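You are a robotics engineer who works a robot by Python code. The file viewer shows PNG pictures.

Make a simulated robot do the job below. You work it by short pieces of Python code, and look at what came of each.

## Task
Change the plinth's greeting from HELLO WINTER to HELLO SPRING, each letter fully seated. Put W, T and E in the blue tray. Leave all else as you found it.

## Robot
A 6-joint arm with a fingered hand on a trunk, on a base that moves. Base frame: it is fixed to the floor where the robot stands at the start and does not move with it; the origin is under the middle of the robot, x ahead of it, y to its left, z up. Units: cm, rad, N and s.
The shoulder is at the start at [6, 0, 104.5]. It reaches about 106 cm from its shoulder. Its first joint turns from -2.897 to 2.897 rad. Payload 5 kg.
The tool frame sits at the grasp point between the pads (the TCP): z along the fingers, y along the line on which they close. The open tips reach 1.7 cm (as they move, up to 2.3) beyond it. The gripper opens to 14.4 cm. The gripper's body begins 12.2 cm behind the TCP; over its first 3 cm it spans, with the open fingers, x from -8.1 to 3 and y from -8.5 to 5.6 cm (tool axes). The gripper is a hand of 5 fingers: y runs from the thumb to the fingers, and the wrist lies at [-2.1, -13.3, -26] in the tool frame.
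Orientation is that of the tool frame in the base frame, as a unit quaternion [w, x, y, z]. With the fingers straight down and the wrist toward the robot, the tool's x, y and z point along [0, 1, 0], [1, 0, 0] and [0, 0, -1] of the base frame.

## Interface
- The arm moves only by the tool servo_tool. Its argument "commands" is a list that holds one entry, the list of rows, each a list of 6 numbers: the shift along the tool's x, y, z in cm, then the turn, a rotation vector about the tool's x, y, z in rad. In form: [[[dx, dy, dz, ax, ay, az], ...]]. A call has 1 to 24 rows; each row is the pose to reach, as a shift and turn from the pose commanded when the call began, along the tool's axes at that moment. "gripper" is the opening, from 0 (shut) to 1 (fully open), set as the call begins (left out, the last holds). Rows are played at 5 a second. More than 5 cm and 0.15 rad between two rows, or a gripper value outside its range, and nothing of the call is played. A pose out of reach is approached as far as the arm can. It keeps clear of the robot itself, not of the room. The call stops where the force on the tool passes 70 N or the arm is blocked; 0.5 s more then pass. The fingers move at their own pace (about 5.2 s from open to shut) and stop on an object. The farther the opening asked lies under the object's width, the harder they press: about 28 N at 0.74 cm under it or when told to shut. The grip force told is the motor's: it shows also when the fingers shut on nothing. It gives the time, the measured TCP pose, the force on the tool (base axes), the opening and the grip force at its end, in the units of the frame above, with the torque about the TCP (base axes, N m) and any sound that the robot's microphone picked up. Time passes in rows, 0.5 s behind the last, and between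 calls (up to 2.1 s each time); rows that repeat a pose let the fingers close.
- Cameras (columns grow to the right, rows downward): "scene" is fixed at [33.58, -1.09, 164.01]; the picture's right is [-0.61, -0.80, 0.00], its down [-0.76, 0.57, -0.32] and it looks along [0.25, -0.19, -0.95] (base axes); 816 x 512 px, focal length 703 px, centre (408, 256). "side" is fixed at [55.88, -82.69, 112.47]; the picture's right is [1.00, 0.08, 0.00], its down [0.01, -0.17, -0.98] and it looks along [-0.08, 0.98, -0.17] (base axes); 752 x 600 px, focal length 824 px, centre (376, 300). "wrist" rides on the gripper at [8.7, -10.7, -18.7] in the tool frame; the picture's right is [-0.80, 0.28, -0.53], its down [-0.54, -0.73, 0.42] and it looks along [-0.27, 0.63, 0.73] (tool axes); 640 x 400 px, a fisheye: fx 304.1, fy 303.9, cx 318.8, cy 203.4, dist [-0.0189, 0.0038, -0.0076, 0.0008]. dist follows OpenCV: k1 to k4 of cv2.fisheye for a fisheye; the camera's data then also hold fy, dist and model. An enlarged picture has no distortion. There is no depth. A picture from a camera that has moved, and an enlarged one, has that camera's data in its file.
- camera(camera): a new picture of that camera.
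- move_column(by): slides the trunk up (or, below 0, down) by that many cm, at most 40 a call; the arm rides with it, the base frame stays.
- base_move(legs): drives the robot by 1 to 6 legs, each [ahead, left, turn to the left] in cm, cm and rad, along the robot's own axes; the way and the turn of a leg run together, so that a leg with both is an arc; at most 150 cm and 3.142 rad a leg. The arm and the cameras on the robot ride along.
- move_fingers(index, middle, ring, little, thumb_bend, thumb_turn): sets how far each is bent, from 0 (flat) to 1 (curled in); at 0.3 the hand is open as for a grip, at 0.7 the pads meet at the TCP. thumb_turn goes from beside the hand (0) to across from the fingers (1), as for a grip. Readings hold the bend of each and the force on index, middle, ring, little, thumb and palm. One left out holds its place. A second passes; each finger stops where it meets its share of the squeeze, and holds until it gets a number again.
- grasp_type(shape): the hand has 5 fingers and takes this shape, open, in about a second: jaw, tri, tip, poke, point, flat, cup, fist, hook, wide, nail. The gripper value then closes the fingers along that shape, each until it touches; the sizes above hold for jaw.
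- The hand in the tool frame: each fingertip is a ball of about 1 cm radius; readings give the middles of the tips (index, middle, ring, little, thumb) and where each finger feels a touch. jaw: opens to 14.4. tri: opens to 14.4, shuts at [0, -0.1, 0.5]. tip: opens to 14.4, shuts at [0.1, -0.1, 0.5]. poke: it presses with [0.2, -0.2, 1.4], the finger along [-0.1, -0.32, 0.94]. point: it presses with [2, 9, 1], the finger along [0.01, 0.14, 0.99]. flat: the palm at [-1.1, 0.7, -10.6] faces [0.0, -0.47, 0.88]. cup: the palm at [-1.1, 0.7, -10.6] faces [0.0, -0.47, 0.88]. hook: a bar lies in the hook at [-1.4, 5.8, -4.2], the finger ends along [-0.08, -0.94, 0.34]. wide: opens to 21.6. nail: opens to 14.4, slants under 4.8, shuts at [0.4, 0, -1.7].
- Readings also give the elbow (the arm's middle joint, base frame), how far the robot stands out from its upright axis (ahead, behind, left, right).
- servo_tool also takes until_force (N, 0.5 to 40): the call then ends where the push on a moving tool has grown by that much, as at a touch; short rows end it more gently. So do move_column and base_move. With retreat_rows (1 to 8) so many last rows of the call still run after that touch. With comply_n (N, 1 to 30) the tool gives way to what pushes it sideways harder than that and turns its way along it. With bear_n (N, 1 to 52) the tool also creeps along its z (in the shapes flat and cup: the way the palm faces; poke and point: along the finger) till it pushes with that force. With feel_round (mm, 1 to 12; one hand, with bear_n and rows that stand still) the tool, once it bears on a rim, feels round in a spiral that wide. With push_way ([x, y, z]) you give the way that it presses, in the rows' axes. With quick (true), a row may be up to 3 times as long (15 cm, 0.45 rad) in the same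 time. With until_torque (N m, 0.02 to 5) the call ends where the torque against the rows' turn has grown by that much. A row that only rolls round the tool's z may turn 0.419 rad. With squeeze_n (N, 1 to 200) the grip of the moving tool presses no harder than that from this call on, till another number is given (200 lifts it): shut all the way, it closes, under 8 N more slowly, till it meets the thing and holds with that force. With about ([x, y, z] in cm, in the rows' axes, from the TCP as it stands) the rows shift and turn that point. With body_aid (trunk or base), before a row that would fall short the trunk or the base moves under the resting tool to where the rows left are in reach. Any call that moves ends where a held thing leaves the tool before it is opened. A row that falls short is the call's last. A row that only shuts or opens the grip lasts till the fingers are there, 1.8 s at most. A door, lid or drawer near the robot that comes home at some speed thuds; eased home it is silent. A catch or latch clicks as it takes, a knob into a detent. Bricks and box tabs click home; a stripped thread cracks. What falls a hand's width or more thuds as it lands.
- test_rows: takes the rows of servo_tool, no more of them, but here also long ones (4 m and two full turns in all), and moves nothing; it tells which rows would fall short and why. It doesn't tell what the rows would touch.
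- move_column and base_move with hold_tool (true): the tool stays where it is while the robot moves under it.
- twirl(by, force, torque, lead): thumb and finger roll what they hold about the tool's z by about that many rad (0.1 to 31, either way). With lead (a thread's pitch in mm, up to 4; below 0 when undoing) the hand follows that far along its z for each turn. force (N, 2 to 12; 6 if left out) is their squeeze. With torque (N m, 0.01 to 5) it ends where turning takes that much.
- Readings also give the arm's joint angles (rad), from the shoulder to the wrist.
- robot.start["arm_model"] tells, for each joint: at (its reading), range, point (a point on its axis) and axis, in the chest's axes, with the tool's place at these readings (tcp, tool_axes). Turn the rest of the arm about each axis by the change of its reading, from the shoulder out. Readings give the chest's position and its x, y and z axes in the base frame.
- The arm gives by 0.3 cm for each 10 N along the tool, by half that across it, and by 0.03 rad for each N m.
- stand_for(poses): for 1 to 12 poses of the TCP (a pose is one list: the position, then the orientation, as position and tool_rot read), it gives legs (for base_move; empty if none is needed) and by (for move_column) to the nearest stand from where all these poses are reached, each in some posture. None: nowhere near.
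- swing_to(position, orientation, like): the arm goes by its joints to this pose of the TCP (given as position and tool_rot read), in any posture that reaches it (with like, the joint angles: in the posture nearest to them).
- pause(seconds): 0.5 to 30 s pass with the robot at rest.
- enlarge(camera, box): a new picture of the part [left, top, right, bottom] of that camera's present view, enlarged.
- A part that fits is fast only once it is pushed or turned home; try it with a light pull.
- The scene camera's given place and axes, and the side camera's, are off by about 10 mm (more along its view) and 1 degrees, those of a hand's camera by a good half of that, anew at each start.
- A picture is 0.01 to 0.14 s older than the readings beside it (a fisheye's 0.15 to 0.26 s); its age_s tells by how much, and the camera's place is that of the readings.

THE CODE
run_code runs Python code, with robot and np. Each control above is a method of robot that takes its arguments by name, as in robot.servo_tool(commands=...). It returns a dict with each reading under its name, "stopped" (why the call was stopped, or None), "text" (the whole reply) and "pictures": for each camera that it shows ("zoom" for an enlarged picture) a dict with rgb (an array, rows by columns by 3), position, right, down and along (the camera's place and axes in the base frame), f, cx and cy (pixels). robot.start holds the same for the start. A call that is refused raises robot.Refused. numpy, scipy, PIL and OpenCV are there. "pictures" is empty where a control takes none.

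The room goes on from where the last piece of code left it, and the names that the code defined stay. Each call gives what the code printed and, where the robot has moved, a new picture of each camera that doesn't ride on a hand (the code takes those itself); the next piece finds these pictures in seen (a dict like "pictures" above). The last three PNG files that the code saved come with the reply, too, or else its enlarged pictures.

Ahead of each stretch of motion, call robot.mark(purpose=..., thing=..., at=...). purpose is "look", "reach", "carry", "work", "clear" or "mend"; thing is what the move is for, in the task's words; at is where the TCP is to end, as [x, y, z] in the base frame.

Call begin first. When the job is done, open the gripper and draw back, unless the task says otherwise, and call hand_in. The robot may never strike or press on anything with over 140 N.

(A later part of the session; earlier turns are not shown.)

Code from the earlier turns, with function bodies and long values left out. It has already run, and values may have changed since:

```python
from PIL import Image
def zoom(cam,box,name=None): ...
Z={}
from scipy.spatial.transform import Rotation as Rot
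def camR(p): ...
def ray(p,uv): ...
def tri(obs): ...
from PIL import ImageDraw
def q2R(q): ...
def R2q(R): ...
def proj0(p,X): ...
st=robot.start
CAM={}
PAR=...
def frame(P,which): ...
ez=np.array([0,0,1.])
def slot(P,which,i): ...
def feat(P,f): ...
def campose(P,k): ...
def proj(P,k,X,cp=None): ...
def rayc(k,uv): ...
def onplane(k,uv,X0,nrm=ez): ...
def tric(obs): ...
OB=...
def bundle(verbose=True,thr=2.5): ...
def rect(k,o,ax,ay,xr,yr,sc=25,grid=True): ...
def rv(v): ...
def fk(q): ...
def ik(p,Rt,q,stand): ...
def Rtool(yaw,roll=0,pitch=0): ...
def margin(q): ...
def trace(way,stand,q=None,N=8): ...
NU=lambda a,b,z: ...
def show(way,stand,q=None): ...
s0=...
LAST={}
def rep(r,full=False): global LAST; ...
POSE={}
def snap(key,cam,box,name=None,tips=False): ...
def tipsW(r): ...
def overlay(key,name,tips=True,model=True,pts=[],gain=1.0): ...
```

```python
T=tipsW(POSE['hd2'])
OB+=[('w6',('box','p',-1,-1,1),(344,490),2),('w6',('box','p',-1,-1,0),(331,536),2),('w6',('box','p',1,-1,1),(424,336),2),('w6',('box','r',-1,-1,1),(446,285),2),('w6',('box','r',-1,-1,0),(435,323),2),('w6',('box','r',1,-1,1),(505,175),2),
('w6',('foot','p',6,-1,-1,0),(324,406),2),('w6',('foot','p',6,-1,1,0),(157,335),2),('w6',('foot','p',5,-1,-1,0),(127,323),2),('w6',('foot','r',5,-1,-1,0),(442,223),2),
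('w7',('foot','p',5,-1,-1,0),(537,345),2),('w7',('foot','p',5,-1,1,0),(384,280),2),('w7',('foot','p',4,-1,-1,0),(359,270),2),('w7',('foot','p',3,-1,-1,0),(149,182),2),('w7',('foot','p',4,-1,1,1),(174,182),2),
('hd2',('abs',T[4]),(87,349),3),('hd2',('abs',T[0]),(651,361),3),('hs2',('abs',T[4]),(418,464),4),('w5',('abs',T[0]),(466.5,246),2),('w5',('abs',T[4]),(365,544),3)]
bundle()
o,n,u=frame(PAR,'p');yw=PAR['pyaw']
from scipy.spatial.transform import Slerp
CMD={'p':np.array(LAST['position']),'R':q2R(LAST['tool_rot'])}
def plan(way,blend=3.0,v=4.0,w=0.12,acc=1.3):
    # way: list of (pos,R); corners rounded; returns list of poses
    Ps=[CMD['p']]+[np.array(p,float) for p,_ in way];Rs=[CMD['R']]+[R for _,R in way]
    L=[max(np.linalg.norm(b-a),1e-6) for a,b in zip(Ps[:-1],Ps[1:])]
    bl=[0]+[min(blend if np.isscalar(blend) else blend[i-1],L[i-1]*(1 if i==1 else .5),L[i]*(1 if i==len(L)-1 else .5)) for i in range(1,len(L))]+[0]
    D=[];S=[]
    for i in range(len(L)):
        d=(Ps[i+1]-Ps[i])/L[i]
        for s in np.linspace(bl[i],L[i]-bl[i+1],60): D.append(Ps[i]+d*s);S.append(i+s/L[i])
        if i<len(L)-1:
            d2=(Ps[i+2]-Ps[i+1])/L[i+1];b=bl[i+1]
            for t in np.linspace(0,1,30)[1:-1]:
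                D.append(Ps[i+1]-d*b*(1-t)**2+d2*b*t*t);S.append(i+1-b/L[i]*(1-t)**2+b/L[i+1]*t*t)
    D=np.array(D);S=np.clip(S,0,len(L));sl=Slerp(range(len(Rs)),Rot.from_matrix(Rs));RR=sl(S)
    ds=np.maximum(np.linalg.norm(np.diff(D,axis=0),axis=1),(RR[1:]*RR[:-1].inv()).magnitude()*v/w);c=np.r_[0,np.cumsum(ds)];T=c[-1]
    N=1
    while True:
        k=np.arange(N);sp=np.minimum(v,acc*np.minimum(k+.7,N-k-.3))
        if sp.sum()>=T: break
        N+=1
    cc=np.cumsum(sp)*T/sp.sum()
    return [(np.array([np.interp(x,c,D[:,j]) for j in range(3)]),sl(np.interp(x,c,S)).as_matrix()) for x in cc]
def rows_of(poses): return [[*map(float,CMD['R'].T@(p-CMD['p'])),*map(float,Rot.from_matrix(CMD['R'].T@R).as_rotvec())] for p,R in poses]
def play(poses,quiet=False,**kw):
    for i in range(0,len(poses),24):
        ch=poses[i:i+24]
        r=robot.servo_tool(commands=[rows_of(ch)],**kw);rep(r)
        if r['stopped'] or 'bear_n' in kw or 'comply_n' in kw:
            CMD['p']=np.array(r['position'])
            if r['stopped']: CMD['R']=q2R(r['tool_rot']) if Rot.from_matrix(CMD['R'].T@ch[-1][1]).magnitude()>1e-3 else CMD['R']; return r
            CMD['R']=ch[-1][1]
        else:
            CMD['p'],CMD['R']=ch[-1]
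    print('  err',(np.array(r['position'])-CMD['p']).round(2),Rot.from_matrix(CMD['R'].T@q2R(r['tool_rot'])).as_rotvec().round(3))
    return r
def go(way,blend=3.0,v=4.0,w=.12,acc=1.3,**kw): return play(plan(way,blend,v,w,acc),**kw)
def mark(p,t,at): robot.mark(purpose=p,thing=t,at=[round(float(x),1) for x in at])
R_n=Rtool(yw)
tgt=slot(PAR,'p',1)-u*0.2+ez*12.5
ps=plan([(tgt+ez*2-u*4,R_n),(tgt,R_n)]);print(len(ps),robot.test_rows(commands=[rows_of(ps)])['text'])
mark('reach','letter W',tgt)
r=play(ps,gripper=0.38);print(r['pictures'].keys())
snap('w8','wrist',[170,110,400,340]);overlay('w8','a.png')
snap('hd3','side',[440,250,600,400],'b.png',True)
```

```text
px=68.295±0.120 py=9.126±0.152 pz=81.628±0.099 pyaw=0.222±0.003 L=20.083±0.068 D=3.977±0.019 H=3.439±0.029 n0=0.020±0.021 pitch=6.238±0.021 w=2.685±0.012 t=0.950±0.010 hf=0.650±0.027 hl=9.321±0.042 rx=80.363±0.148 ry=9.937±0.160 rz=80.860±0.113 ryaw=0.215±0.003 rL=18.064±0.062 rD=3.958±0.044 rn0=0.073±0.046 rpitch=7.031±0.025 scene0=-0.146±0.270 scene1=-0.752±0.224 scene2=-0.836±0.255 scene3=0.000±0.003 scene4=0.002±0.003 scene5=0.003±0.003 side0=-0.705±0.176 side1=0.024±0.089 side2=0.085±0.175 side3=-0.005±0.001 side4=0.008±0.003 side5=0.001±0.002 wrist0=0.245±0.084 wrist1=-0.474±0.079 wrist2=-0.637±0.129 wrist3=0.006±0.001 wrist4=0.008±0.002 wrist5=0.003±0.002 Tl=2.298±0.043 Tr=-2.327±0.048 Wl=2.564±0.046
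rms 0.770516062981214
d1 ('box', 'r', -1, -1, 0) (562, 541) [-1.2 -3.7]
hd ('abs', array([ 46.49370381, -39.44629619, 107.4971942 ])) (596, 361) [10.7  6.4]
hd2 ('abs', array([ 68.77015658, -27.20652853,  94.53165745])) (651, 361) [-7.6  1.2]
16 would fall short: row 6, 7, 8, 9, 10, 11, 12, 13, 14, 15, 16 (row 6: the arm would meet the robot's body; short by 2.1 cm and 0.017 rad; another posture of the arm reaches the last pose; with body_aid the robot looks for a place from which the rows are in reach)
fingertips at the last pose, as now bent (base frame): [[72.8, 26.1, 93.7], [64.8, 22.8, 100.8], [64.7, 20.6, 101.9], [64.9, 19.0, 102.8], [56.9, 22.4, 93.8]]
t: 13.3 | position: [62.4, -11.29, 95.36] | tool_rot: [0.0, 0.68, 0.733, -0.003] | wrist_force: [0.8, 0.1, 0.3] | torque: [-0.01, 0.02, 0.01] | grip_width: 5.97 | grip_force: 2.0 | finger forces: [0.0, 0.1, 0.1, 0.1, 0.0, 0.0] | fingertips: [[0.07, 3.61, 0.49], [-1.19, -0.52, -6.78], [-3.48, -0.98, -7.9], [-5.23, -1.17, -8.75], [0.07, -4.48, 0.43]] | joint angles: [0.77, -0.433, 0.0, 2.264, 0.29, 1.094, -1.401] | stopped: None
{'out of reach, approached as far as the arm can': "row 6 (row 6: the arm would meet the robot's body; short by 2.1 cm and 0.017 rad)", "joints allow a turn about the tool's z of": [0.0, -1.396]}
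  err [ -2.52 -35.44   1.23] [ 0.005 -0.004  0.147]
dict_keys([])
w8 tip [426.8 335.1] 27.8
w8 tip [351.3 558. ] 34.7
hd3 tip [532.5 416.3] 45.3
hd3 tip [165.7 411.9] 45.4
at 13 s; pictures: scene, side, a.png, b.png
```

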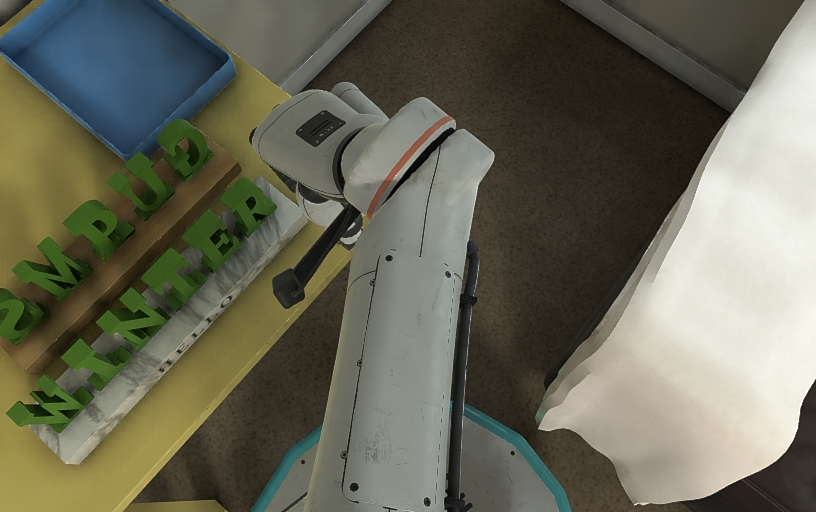

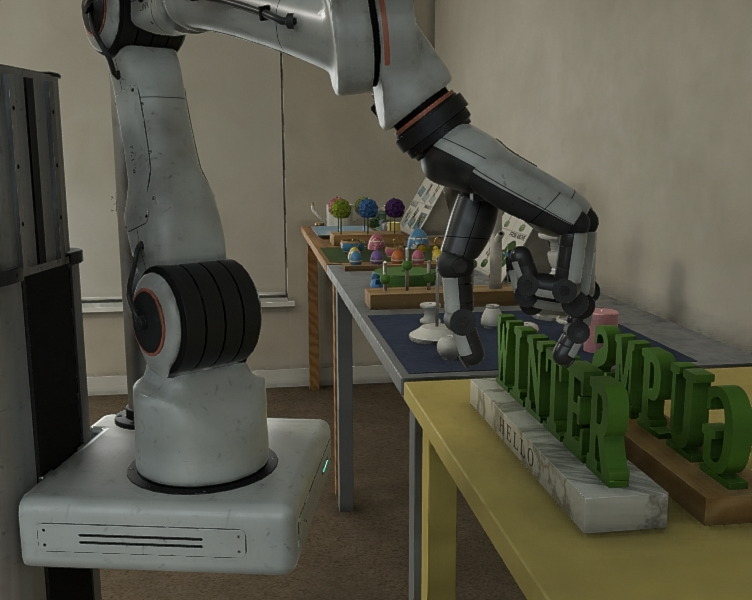

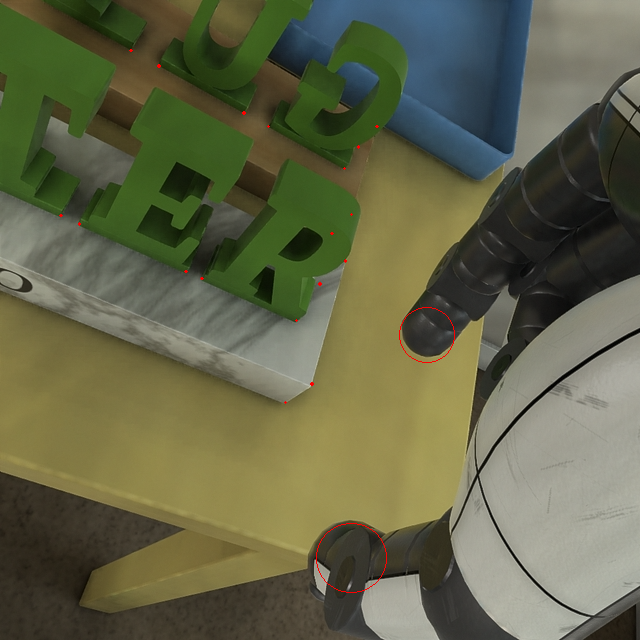

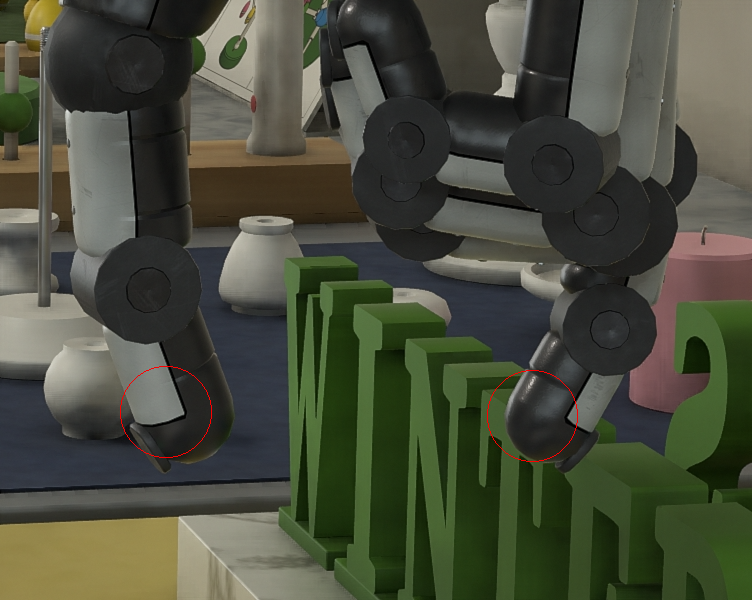

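```python
t=robot.test_rows(commands=[[[0,0,0,0,0,0]]]);print(t)
print([x.round(2) for x in tipsW(LAST)])
CMD={'p':np.array(LAST['position']),'R':q2R(LAST['tool_rot'])}
stand=(22.2,5.9,0,94.45)
for i in(6,5,4,3,2,1):
    for h in(6,13,20):
        p=slot(PAR,'p',i)+ez*h
        q,e,sv=ik(p,R_n,LAST['joint angles'],stand)
        print(i,h,q.round(2),robot.test_rows(commands=[rows_of([(p+n*10,R_n),(p,R_n)])])['text'].split('\n')[0][:150])
poses=[[*map(float,slot(PAR,'p',i)+ez*h),*R2q(R_n)] for i in(1,2,3,6) for h in(6,20)]+[[*map(float,n*102-u*28+ez*85),*R2q(R_n)]]
print(robot.stand_for(poses=poses)['text'])
```

```text
{'stopped': None, 'text': 'every row is in reach\nfingertips at the last pose, as now bent (base frame): [[66.0, -10.9, 94.8], [62.0, -12.5, 102.0], [61.7, -14.8, 103.2], [61.7, -16.5, 104.1], [58.0, -11.6, 94.9]]', 'every row is in reach': '', 'fingertips at the last pose, as now bent (base frame)': [[66.0, -10.9, 94.8], [62.0, -12.5, 102.0], [61.7, -14.8, 103.2], [61.7, -16.5, 104.1], [58.0, -11.6, 94.9]], 'pictures': {}}
[array([ 65.99, -10.95,  94.85]), array([ 62.  , -12.49, 102.15]), array([ 61.72, -14.8 , 103.28]), array([ 61.66, -16.55, 104.14]), array([ 57.93, -11.56,  94.95])]
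6 6 [ 0.5  -0.18  0.    2.25  0.49  0.79 -1.39] every row is in reach
6 13 [ 0.5  -0.24  0.    2.13  0.32  0.96 -1.28] every row is in reach
6 20 [ 0.5  -0.27  0.    1.99  0.19  1.15 -1.23] every row is in reach
5 6 [ 0.35 -0.29  0.    2.35  0.43  0.71 -1.18] every row is in reach
5 13 [ 0.35 -0.36  0.    2.23  0.25  0.9  -1.08] every row is in reach
5 20 [ 0.35 -0.38  0.    2.08  0.13  1.09 -1.03] every row is in reach
4 6 [ 0.17 -0.38  0.    2.43  0.3   0.63 -0.89] would fall short: row 1, 2 (row 1: the arm would meet the robot's body; short by 26.2 cm and 0.14 rad; another posture of the arm reaches the last pos
4 13 [ 0.17 -0.45  0.    2.3   0.14  0.84 -0.81] would fall short: row 1, 2 (row 1: the arm would meet the robot's body; short by 25.3 cm and 0.14 rad; another posture of the arm reaches the last pos
4 20 [ 0.17 -0.47  0.    2.14  0.02  1.04 -0.79] would fall short: row 1, 2 (row 1: the arm would meet the robot's body; short by 26.2 cm and 0.14 rad; another posture of the arm reaches the last pos
3 6 [-0.04 -0.44  0.    2.47  0.08  0.57 -0.49] would fall short: row 1, 2 (row 1: the arm would meet the robot's body; short by 30.7 cm and 0.14 rad; another posture of the arm reaches the last pos
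3 13 [-0.04 -0.51  0.    2.33 -0.04  0.79 -0.48] would fall short: row 1, 2 (row 1: the arm would meet the robot's body; short by 29.8 cm and 0.14 rad; another posture of the arm reaches the last pos
3 20 [-0.04 -0.52  0.    2.17 -0.13  1.   -0.5 ] would fall short: row 1, 2 (row 1: the arm would meet the robot's body; short by 30.4 cm and 0.14 rad; the last pose is in reach with the trunk moved 
2 6 [-0.28 -0.46  0.    2.48 -0.21  0.55 -0.03] would fall short: row 1, 2 (row 1: the arm would meet the robot's body; short by 35.4 cm and 0.14 rad; another posture of the arm reaches the last pos
2 13 [-0.28 -0.52  0.    2.34 -0.26  0.78 -0.12] would fall short: row 1, 2 (row 1: the arm would meet the robot's body; short by 34.6 cm and 0.14 rad; another posture of the arm reaches the last pos
2 20 [-0.28 -0.53  0.    2.18 -0.31  0.99 -0.19] would fall short: row 1, 2 (row 1: the arm would meet the robot's body; short by 35.1 cm and 0.14 rad; the last pose is in reach with the trunk moved 
1 6 [-0.51 -0.42  0.    2.45 -0.5   0.59  0.39] would fall short: row 1, 2 (row 1: the arm would meet the robot's body; short by 40.5 cm and 0.157 rad; another posture of the arm reaches the last po
1 13 [-0.51 -0.48  0.    2.32 -0.48  0.81  0.22] would fall short: row 1, 2 (row 1: the arm would meet the robot's body; short by 39.8 cm and 0.14 rad; another posture of the arm reaches the last pos
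1 20 [-0.51 -0.5   0.    2.16 -0.49  1.01  0.1 ] would fall short: row 1, 2 (row 1: the arm would meet the robot's body; short by 40.3 cm and 0.157 rad; another posture of the arm reaches the last po
legs: [[0.0, -7.5, 0.0]]
by: 0.0
at 13 s; pictures: scene, side
```

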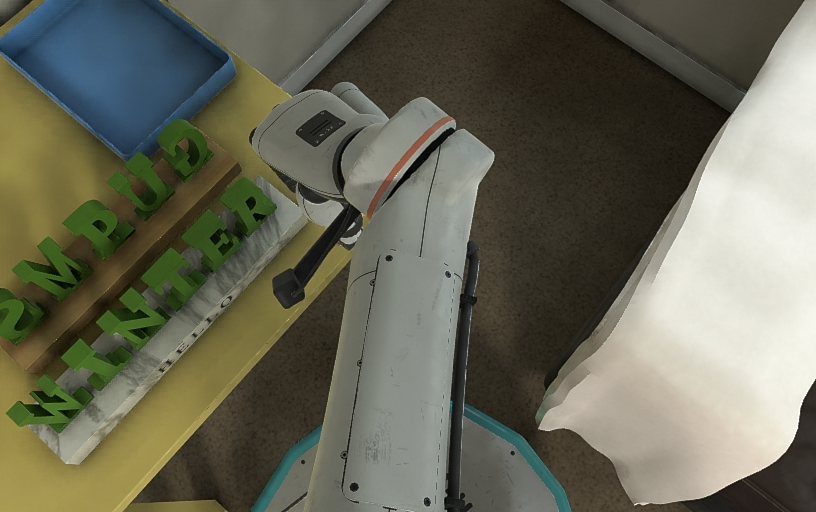

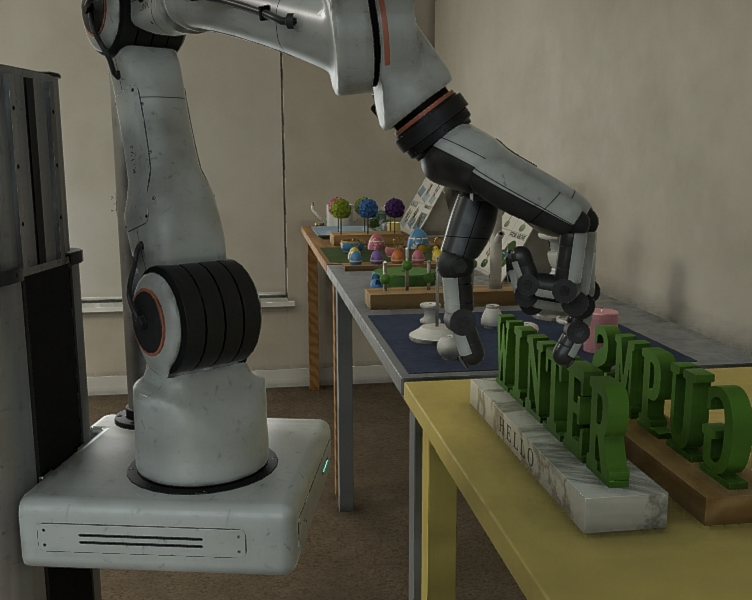

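```python
safe=(CMD['p']+n*14,R_n)
def ok(poses): 
    return robot.test_rows(commands=[rows_of(poses)])['text'].split('\n')[0]
for i in(7,6,5,4,3,2,1,0):
    for h in(6,13,20):
        p=slot(PAR,'p',i)+ez*h
        for d in np.arange(-6,12,1.0):
            s=ok([safe,(p+n*14,R_n),(p+n*d,R_n)])
            if d==0: s0=s
            if s.startswith('every'): break
        q,e,sv=ik(p+n*d,R_n,LAST['joint angles'],stand)
        print(i,h,'needs',d,q.round(2),s0[20:] if d>0 else '')
```

```text
7 6 needs -6.0 [ 0.74 -0.16  0.    2.23  0.5   0.95 -1.68] 
7 13 needs -6.0 [ 0.74 -0.22  0.    2.12  0.35  1.12 -1.57] 
7 20 needs -6.0 [ 0.74 -0.25  0.    1.97  0.23  1.3  -1.51] 
6 6 needs -6.0 [ 0.63 -0.31  0.    2.36  0.48  0.89 -1.54] 
6 13 needs -6.0 [ 0.63 -0.37  0.    2.24  0.32  1.07 -1.43] 
6 20 needs -6.0 [ 0.63 -0.4   0.    2.09  0.2   1.25 -1.37] 
5 6 needs -6.0 [ 0.48 -0.45  0.    2.47  0.43  0.82 -1.32] 
5 13 needs -6.0 [ 0.48 -0.51  0.    2.34  0.26  1.01 -1.23] 
5 20 needs -6.0 [ 0.48 -0.53  0.    2.18  0.14  1.2  -1.18] 
4 6 needs -4.0 [ 0.23 -0.51  0.    2.51  0.31  0.7  -0.96] 
4 13 needs -2.0 [ 0.2  -0.51  0.    2.34  0.14  0.87 -0.85] 
4 20 needs -2.0 [ 0.2  -0.52  0.    2.18  0.03  1.07 -0.83] 
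3 6 needs -2.0 [-0.03 -0.51  0.    2.51  0.08  0.6  -0.51] 
3 13 needs 0.0 [-0.04 -0.51  0.    2.33 -0.04  0.79 -0.48] 
3 20 needs 0.0 [-0.04 -0.52  0.    2.17 -0.13  1.   -0.5 ] 
2 6 needs -2.0 [-0.28 -0.53  0.    2.52 -0.22  0.58 -0.03] 
2 13 needs 0.0 [-0.28 -0.52  0.    2.34 -0.26  0.78 -0.12] 
2 20 needs 0.0 [-0.28 -0.53  0.    2.18 -0.31  0.99 -0.19] 
1 6 needs -3.0 [-0.54 -0.52  0.    2.52 -0.53  0.64  0.41] 
1 13 needs -1.0 [-0.52 -0.52  0.    2.34 -0.49  0.83  0.23] 
1 20 needs -1.0 [-0.52 -0.53  0.    2.18 -0.5   1.03  0.11] 
0 6 needs -6.0 [-0.82 -0.52  0.    2.52 -0.78  0.78  0.77] 
0 13 needs -6.0 [-0.82 -0.58  0.    2.38 -0.73  0.98  0.56] 
0 20 needs -6.0 [-0.82 -0.59  0.    2.22 -0.73  1.17  0.41]
at 13 s; pictures: scene, side
```

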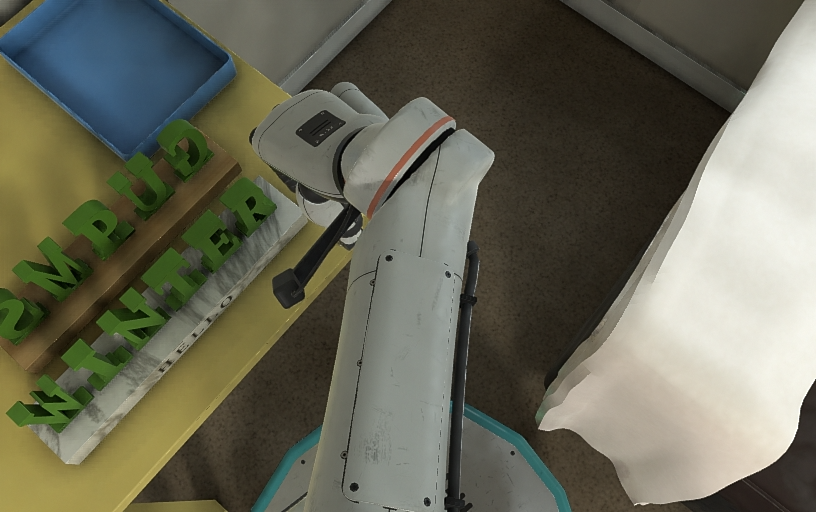

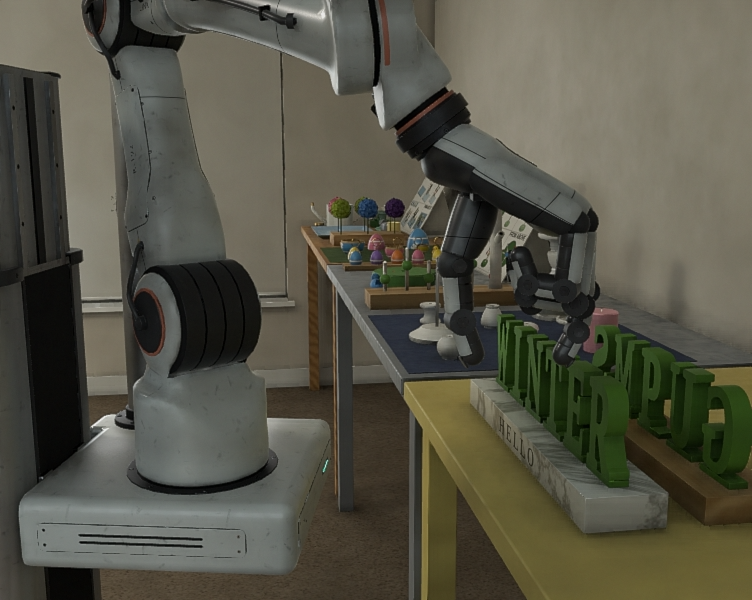

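```python
OB+=[('w8',('box','p',-1,-1,1),(311,385),1.5),('w8',('box','p',-1,-1,0),(283,403),1.5),('w8',('foot','p',6,-1,-1,0),(296,321),1.5),('w8',('foot','r',5,-1,-1,0),(345,167),1.5),('w8',('foot','p',4,-1,-1,0),(59,215),1.5)]
bundle(False);o,n,u=frame(PAR,'p');yw=PAR['pyaw'];R_n=Rtool(yw)
def play(poses,quiet=False,**kw):
    s=ok(poses[::-1][::(len(poses)+23)//24][::-1])
    if not s.startswith('every'): raise RuntimeError(s)
    for i in range(0,len(poses),24):
        ch=poses[i:i+24]
        r=robot.servo_tool(commands=[rows_of(ch)],**kw);rep(r)
        short=any('out of reach' in k for k in r)
        if r['stopped'] or short:
            CMD['p']=np.array(r['position'])
            if Rot.from_matrix(CMD['R'].T@ch[-1][1]).magnitude()>1e-3: CMD['R']=q2R(r['tool_rot'])
            if short: raise RuntimeError('short')
            return r
        CMD['p'],CMD['R']=ch[-1]
        if 'bear_n' in kw or 'comply_n' in kw: CMD['p']=np.array(r['position'])
    print('  err',(np.array(r['position'])-CMD['p']).round(2),Rot.from_matrix(CMD['R'].T@q2R(r['tool_rot'])).as_rotvec().round(3))
    return r
tgt=slot(PAR,'p',1)-u*0.2+ez*12
mark('reach','letter W',tgt)
go([(slot(PAR,'p',5)+n*2+ez*14,R_n),(slot(PAR,'p',1.5)+n*1.5+ez*14,R_n),(tgt,R_n)],blend=6)
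snap('w9','wrist',[200,130,430,360]);overlay('w9','a.png')
snap('hd4','side',[450,250,590,362],'b.png',True)
```

```text
Traceback (most recent call last):
  File "code21", line 22, in <module>
    go([(slot(PAR,'p',5)+n*2+ez*14,R_n),(slot(PAR,'p',1.5)+n*1.5+ez*14,R_n),(tgt,R_n)],blend=6)
    ~~^^^^^^^^^^^^^^^^^^^^^^^^^^^^^^^^^^^^^^^^^^^^^^^^^^^^^^^^^^^^^^^^^^^^^^^^^^^^^^^^^^^^^^^^^
  File "code18", line 46, in go
    def go(way,blend=3.0,v=4.0,w=.12,acc=1.3,**kw): return play(plan(way,blend,v,w,acc),**kw)
                                                           ~~~~^^^^^^^^^^^^^^^^^^^^^^^^^^^^^^
  File "code21", line 6, in play
    if not s.startswith('every'): raise RuntimeError(s)
                                  ^^^^^^^^^^^^^^^^^^^^^
RuntimeError: would fall short: row 1, 2, 3, 4, 5, 6, 7, 8, 9, 10, 11, 12, 13 (row 1: the arm would meet the robot's body; short by 0.7 cm and 0.0 rad; another posture of the arm reaches the last pose; with body_aid the robot looks for a place from which the rows are in reach)
at 13 s; pictures: scene, side
```

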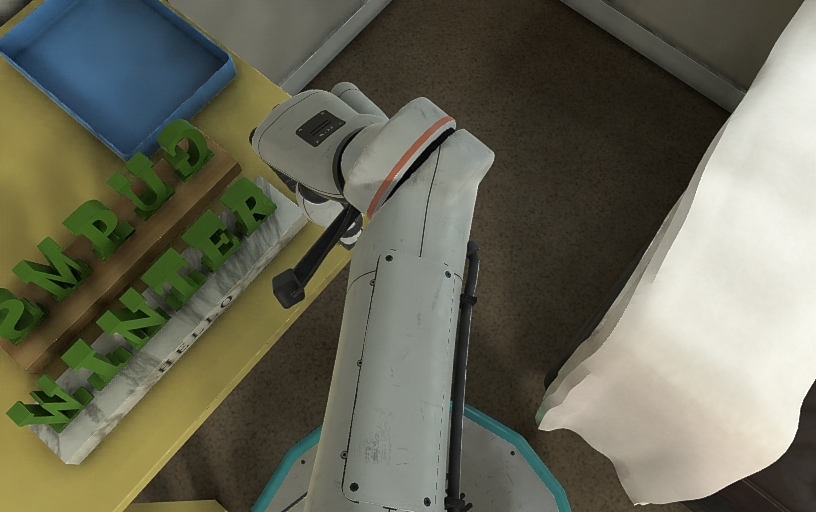

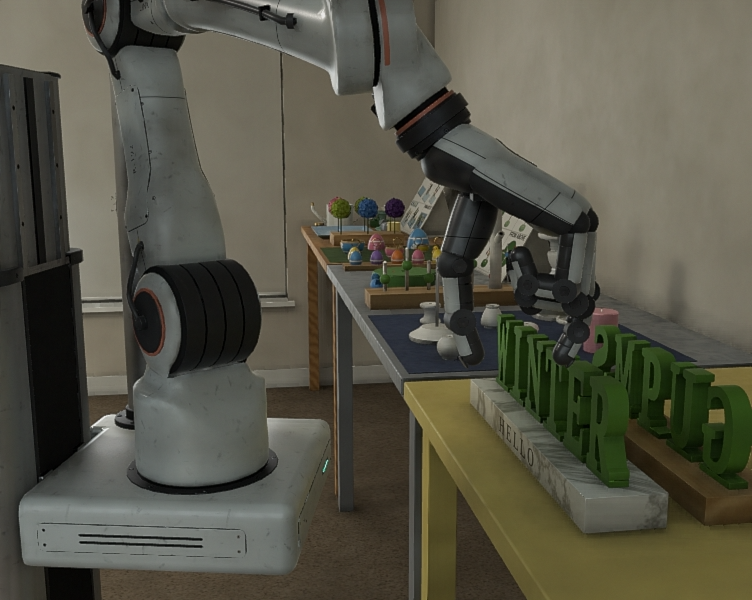

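```python
go([(CMD['p']+n*11-u*1,Rtool(0.14)),(slot(PAR,'p',1.5)+n*1.5+ez*14,R_n),(tgt,R_n)],blend=6)
snap('w9','wrist',[200,130,430,360]);overlay('w9','a.png')
snap('hd4','side',[450,250,590,362],'b.png',True)
```

```text
t: 16.7 | position: [64.9, 24.25, 93.6] | tool_rot: [0.001, 0.624, 0.781, 0.001] | wrist_force: [0.2, 0.1, 0.8] | torque: [0.02, 0.0, 0.0] | grip_width: 5.49 | grip_force: 0.0 | finger forces: [0.2, 0.0, 0.0, 0.0, 0.1, 0.0] | fingertips: [[-0.01, 3.69, 0.58], [-1.19, -0.52, -6.78], [-3.54, -0.97, -7.75], [-5.1, -1.14, -8.65], [0.0, -3.92, 0.35]] | joint angles: [-0.499, -0.483, 0.0, 2.344, -0.471, 0.777, 0.236] | stopped: None
{"joints allow a turn about the tool's z of": [3.665, -0.175]}
  err [-0.02 -0.04  0.03] [-0.003 -0.     0.   ]
w9 tip [339.  279.5] 27.5
w9 tip [272.4 482.9] 34.1
hd4 tip [476.6 277. ] 40.8
hd4 tip [175.4 276.6] 41.2
at 17 s; pictures: scene, side, a.png, b.png
```

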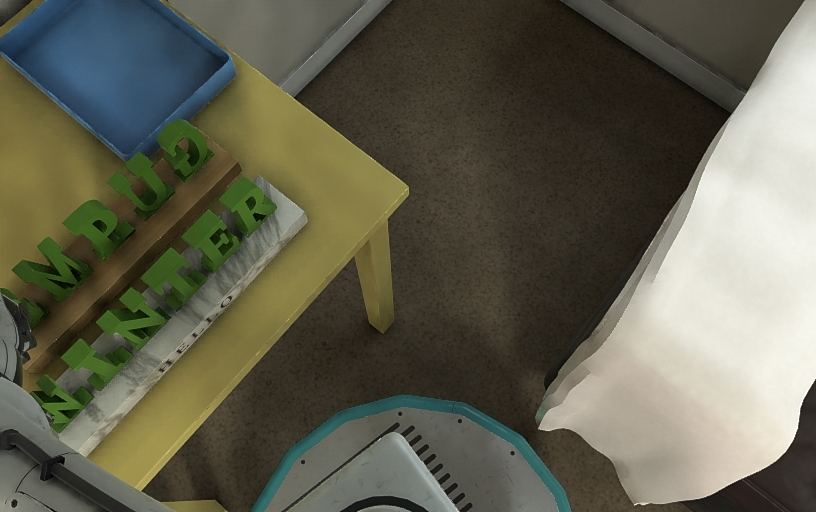

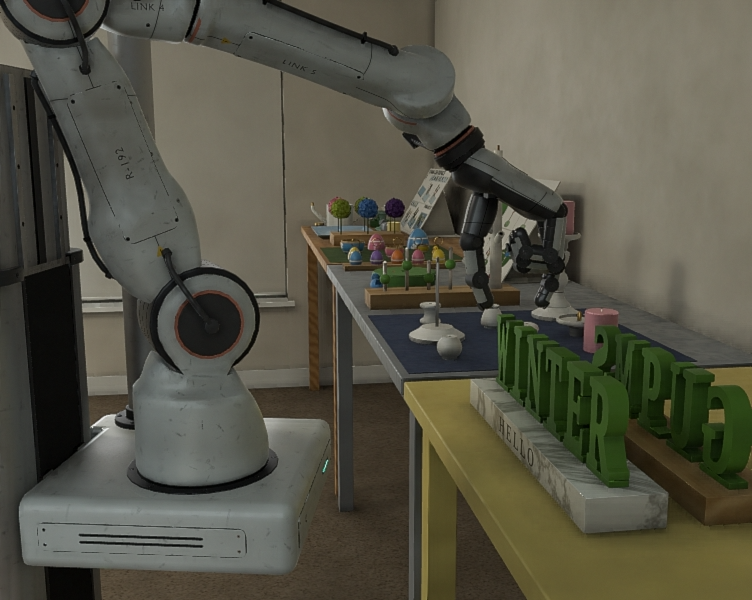

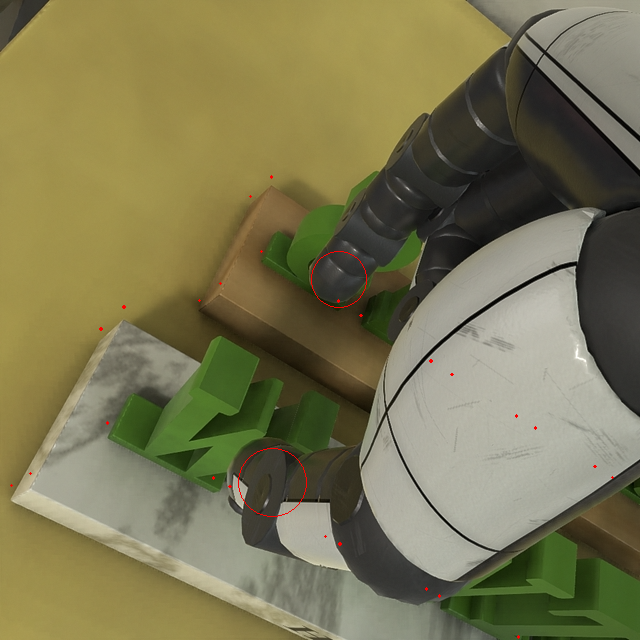

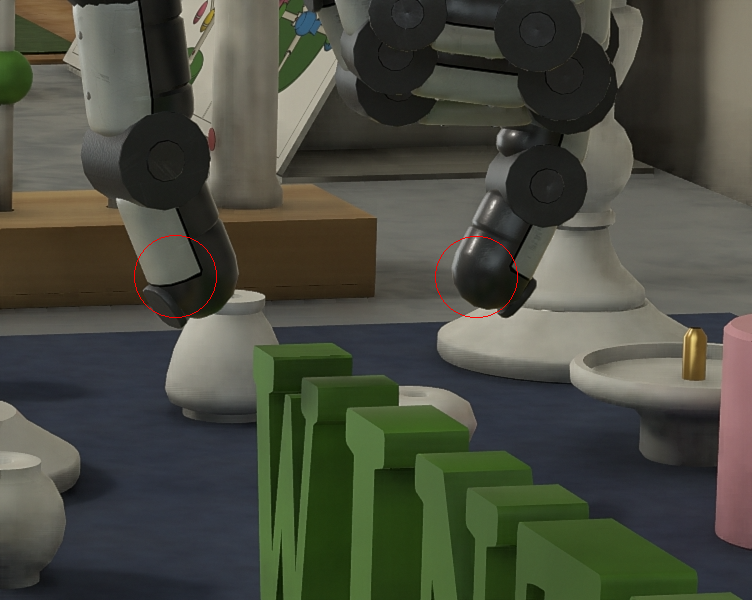

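```python
T=tipsW(POSE['hd4'])
OB+=[('w9',('box','p',-1,1,1),(28,490),1.5),('w9',('box','p',-1,1,0),(11,500),1.5),('w9',('box','p',1,1,1),(122,321),1.5),('w9',('box','r',1,1,1),(271,187),1.5),('w9',('box','r',-1,1,1),(219,294),1.5),('w9',('box','r',-1,1,0),(199,312),2),
('w9',('foot','p',1,-1,1,1),(110,432),1.5),('w9',('foot','p',1,1,1,1),(135,393),1.5),('w9',('top','p',1,1,'Wl'),(219,335),1.5),('w9',('foot','p',1,-1,-1,0),(213,493),2),
('hd4',('abs',T[4]),(196,275),4),('hd4',('abs',T[0]),(491,269),4),('w9',('abs',T[0]),(337,277),3),('w9',('abs',T[4]),(263,474),5)]
bundle()
overlay('w9','a.png')
snap('w10','wrist',[330,280,480,400]);overlay('w10','b.png',tips=False)
```

```text
px=67.959±0.054 py=8.964±0.053 pz=81.613±0.056 pyaw=0.233±0.001 L=19.996±0.019 D=3.966±0.016 H=3.433±0.027 n0=0.030±0.020 pitch=6.210±0.007 w=2.672±0.008 t=0.949±0.009 hf=0.649±0.027 hl=9.282±0.032 rx=79.967±0.069 ry=9.848±0.058 rz=80.862±0.066 ryaw=0.226±0.001 rL=17.995±0.023 rD=3.934±0.036 rn0=0.094±0.040 rpitch=7.005±0.012 scene0=-0.146±0.246 scene1=-0.356±0.198 scene2=-0.619±0.122 scene3=0.006±0.002 scene4=0.004±0.003 scene5=-0.005±0.001 side0=-0.189±0.100 side1=-0.039±0.089 side2=-0.053±0.135 side3=-0.006±0.001 side4=-0.001±0.001 side5=-0.000±0.002 wrist0=0.209±0.064 wrist1=-0.383±0.061 wrist2=-0.713±0.079 wrist3=0.008±0.001 wrist4=0.010±0.002 wrist5=-0.003±0.001 Tl=2.359±0.041 Tr=-2.249±0.042 Wl=2.608±0.037
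rms 0.8564254009637117
hw ('abs', array([ 30.14955563, -33.33044437, 104.57165551])) (178, 531) [  5.9 -13.4]
hd2 ('abs', array([ 68.77015658, -27.20652853,  94.53165745])) (651, 361) [-8.1  1.1]
w5 ('abs', array([ 52.3702672 , -27.32307482,  94.62832899])) (365, 544) [ 3.1 -8.4]
w8 ('foot', 'p', 4, -1, -1, 0) (59, 215) [1.1 3.8]
w9 tip [338.2 277.3] 27.5
w9 tip [271.  479.5] 34.0
at 17 s; pictures: a.png, b.png
```

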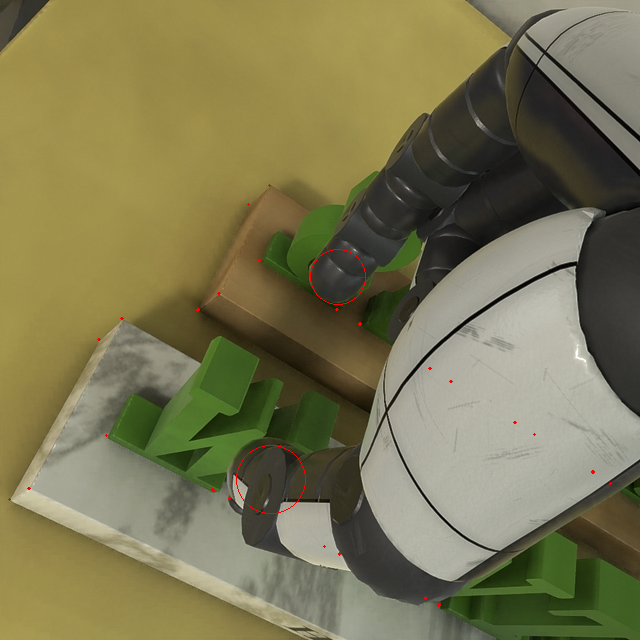

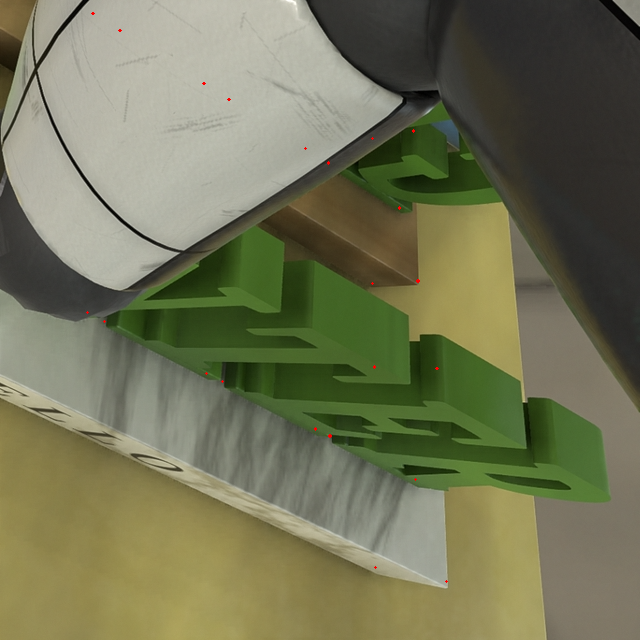

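```python
o,n,u=frame(PAR,'p');yw=PAR['pyaw'];R_n=Rtool(yw)
g=slot(PAR,'p',1)-u*0.24+ez*7.0+n*0.1
mark('reach','letter W',g)
go([(g+ez*3.5,R_n),(g,R_n)],blend=1,v=2,gripper=0.28)
def hold(k=2,**kw): return play([(CMD['p'],CMD['R'])]*k,**kw)
hold(2,gripper=0,squeeze_n=14)
snap('w11','wrist',[230,170,400,340],'a.png',True)
snap('hd5','side',[450,290,590,402],'b.png',True)
```

```text
t: 17.9 | position: [64.53, 23.96, 88.74] | tool_rot: [0.001, 0.62, 0.785, 0.001] | wrist_force: [0.4, -0.2, 1.0] | torque: [0.0, -0.01, -0.04] | grip_width: 3.82 | grip_force: 0.0 | finger forces: [0.1, 0.0, 0.0, 0.1, 0.0, 0.0] | fingertips: [[0.1, 2.46, 0.42], [-1.27, -0.57, -6.91], [-3.5, -1.05, -7.94], [-5.18, -1.05, -8.91], [0.08, -2.64, 0.31]] | joint angles: [-0.487, -0.459, 0.0, 2.449, -0.461, 0.625, 0.305] | stopped: None
{"joints allow a turn about the tool's z of": [3.665, 0.0]}
  err [-0.03  0.09  0.13] [-0.003 -0.    -0.001]
t: 19.8 | position: [64.53, 23.96, 88.74] | tool_rot: [0.001, 0.62, 0.785, 0.001] | wrist_force: [0.5, -0.3, 0.3] | torque: [0.02, -0.02, -0.05] | grip_width: 1.65 | grip_force: 13.4 | finger forces: [12.5, 0.0, 0.0, 0.0, 12.1, 0.0] | fingertips: [[0.04, 1.77, 0.61], [-1.26, -0.46, -7.63], [-3.5, -0.97, -8.69], [-5.05, -1.05, -9.48], [0.02, -1.75, 0.38]] | joint angles: [-0.487, -0.459, 0.0, 2.449, -0.463, 0.625, 0.309] | stopped: None
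{'mean force': [-0.07, 0.12, 0.05], 'touch': [[0.02, 1.03, 0.51], None, None, None, [0.0, -1.01, 0.4]], "joints allow a turn about the tool's z of": [3.665, 0.0]}
  err [-0.03  0.09  0.13] [-0.003 -0.    -0.001]
w11 tip [320.4 292. ] 41.1
w11 tip [280.8 421.3] 45.4
hd5 tip [397.8 258.9] 40.7
hd5 tip [259.8 255.1] 40.9
at 20 s; pictures: scene, side, a.png, b.png
```

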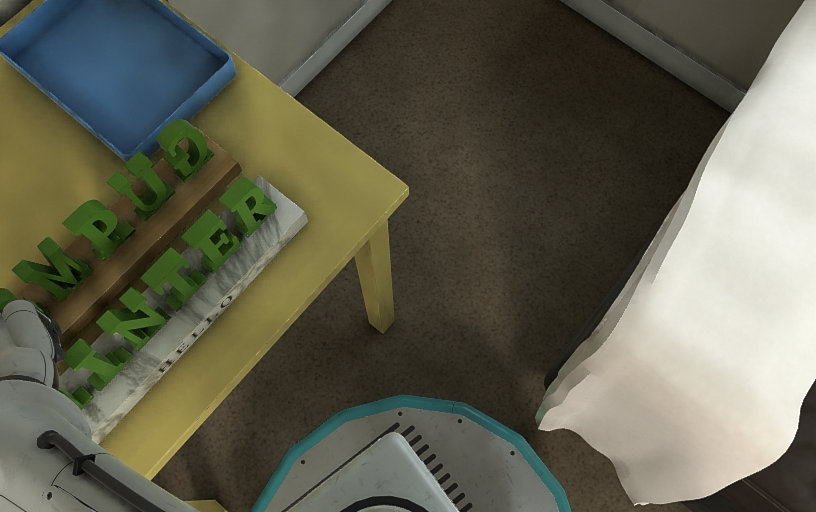

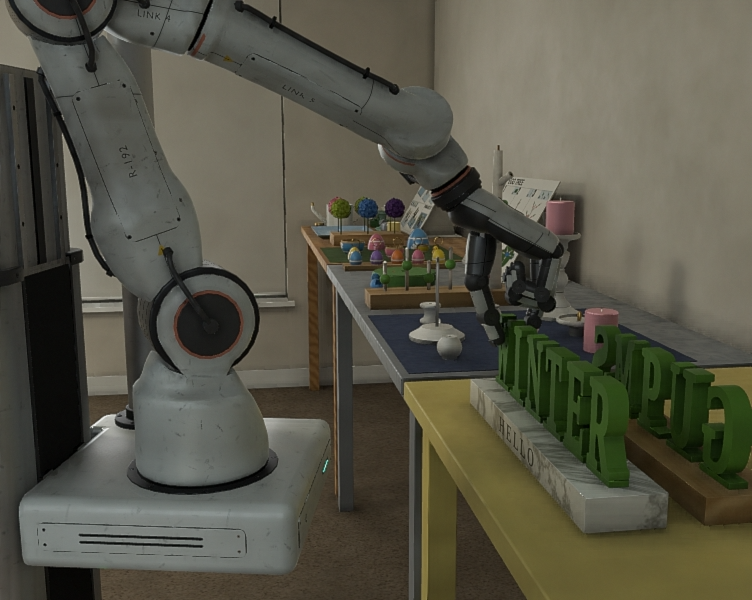

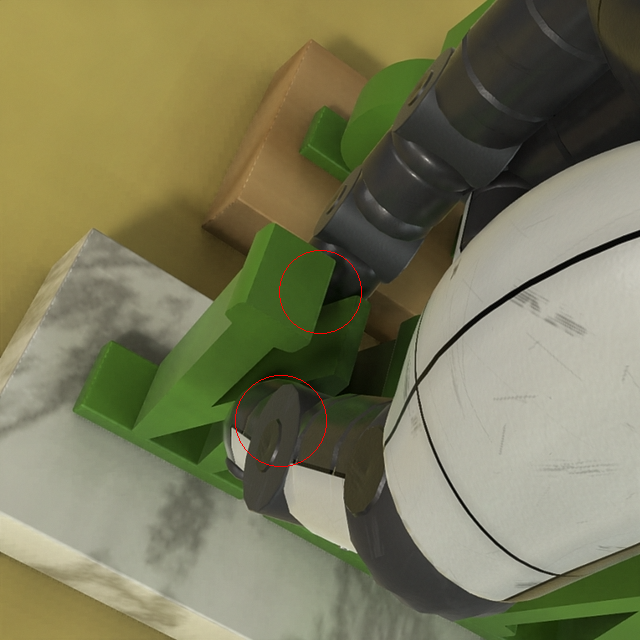

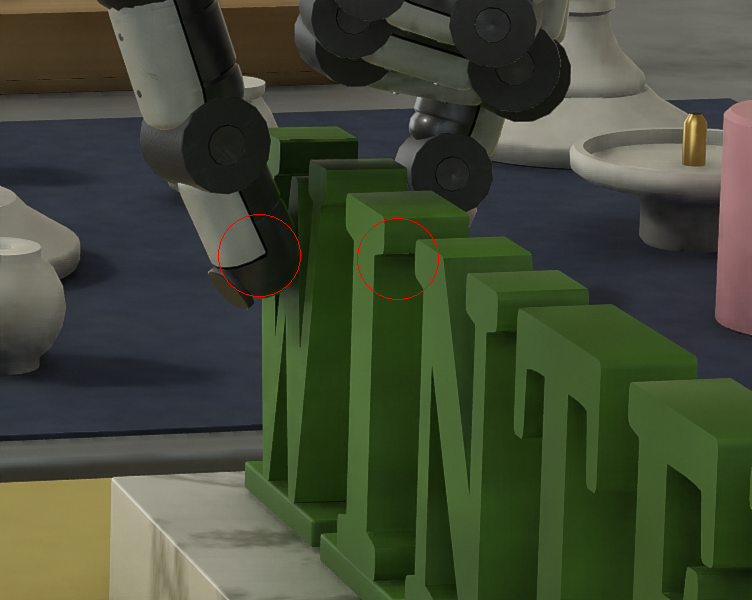

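```python
mark('carry','letter W',CMD['p']+ez*5)
p0=CMD['p'].copy()
play([(p0+ez*h,R_n) for h in(.3,.7,1.2,1.7,2.2,2.7,3.2,3.7,4.2,4.7,5.2)],until_force=15)
snap('w12','wrist',[210,170,400,360],'a.png',False)
snap('hd6','side',[450,270,620,406],'b.png',False)
snap('hs6','scene',[0,340,204,468],'c.png',False)
```

```text
t: 22.4 | position: [64.39, 23.86, 93.81] | tool_rot: [0.001, 0.621, 0.784, 0.001] | wrist_force: [0.5, 0.0, -0.4] | torque: [-0.02, -0.05, 0.04] | grip_width: 1.65 | grip_force: 13.8 | finger forces: [12.2, 0.0, 0.1, 0.0, 12.2, 0.1] | fingertips: [[0.04, 1.77, 0.61], [-1.24, -0.23, -8.35], [-3.59, -0.56, -9.28], [-5.31, -0.66, -9.99], [0.02, -1.75, 0.38]] | joint angles: [-0.489, -0.506, 0.0, 2.354, -0.454, 0.785, 0.201] | stopped: None
{'touch': [[0.17, 0.95, 0.49], None, None, None, [0.0, -1.0, 0.42]], "joints allow a turn about the tool's z of": [3.665, 0.0]}
  err [-0.17 -0.01 -0.  ] [-0.003 -0.     0.002]
at 22 s; pictures: scene, side, a.png, b.png, c.png
```

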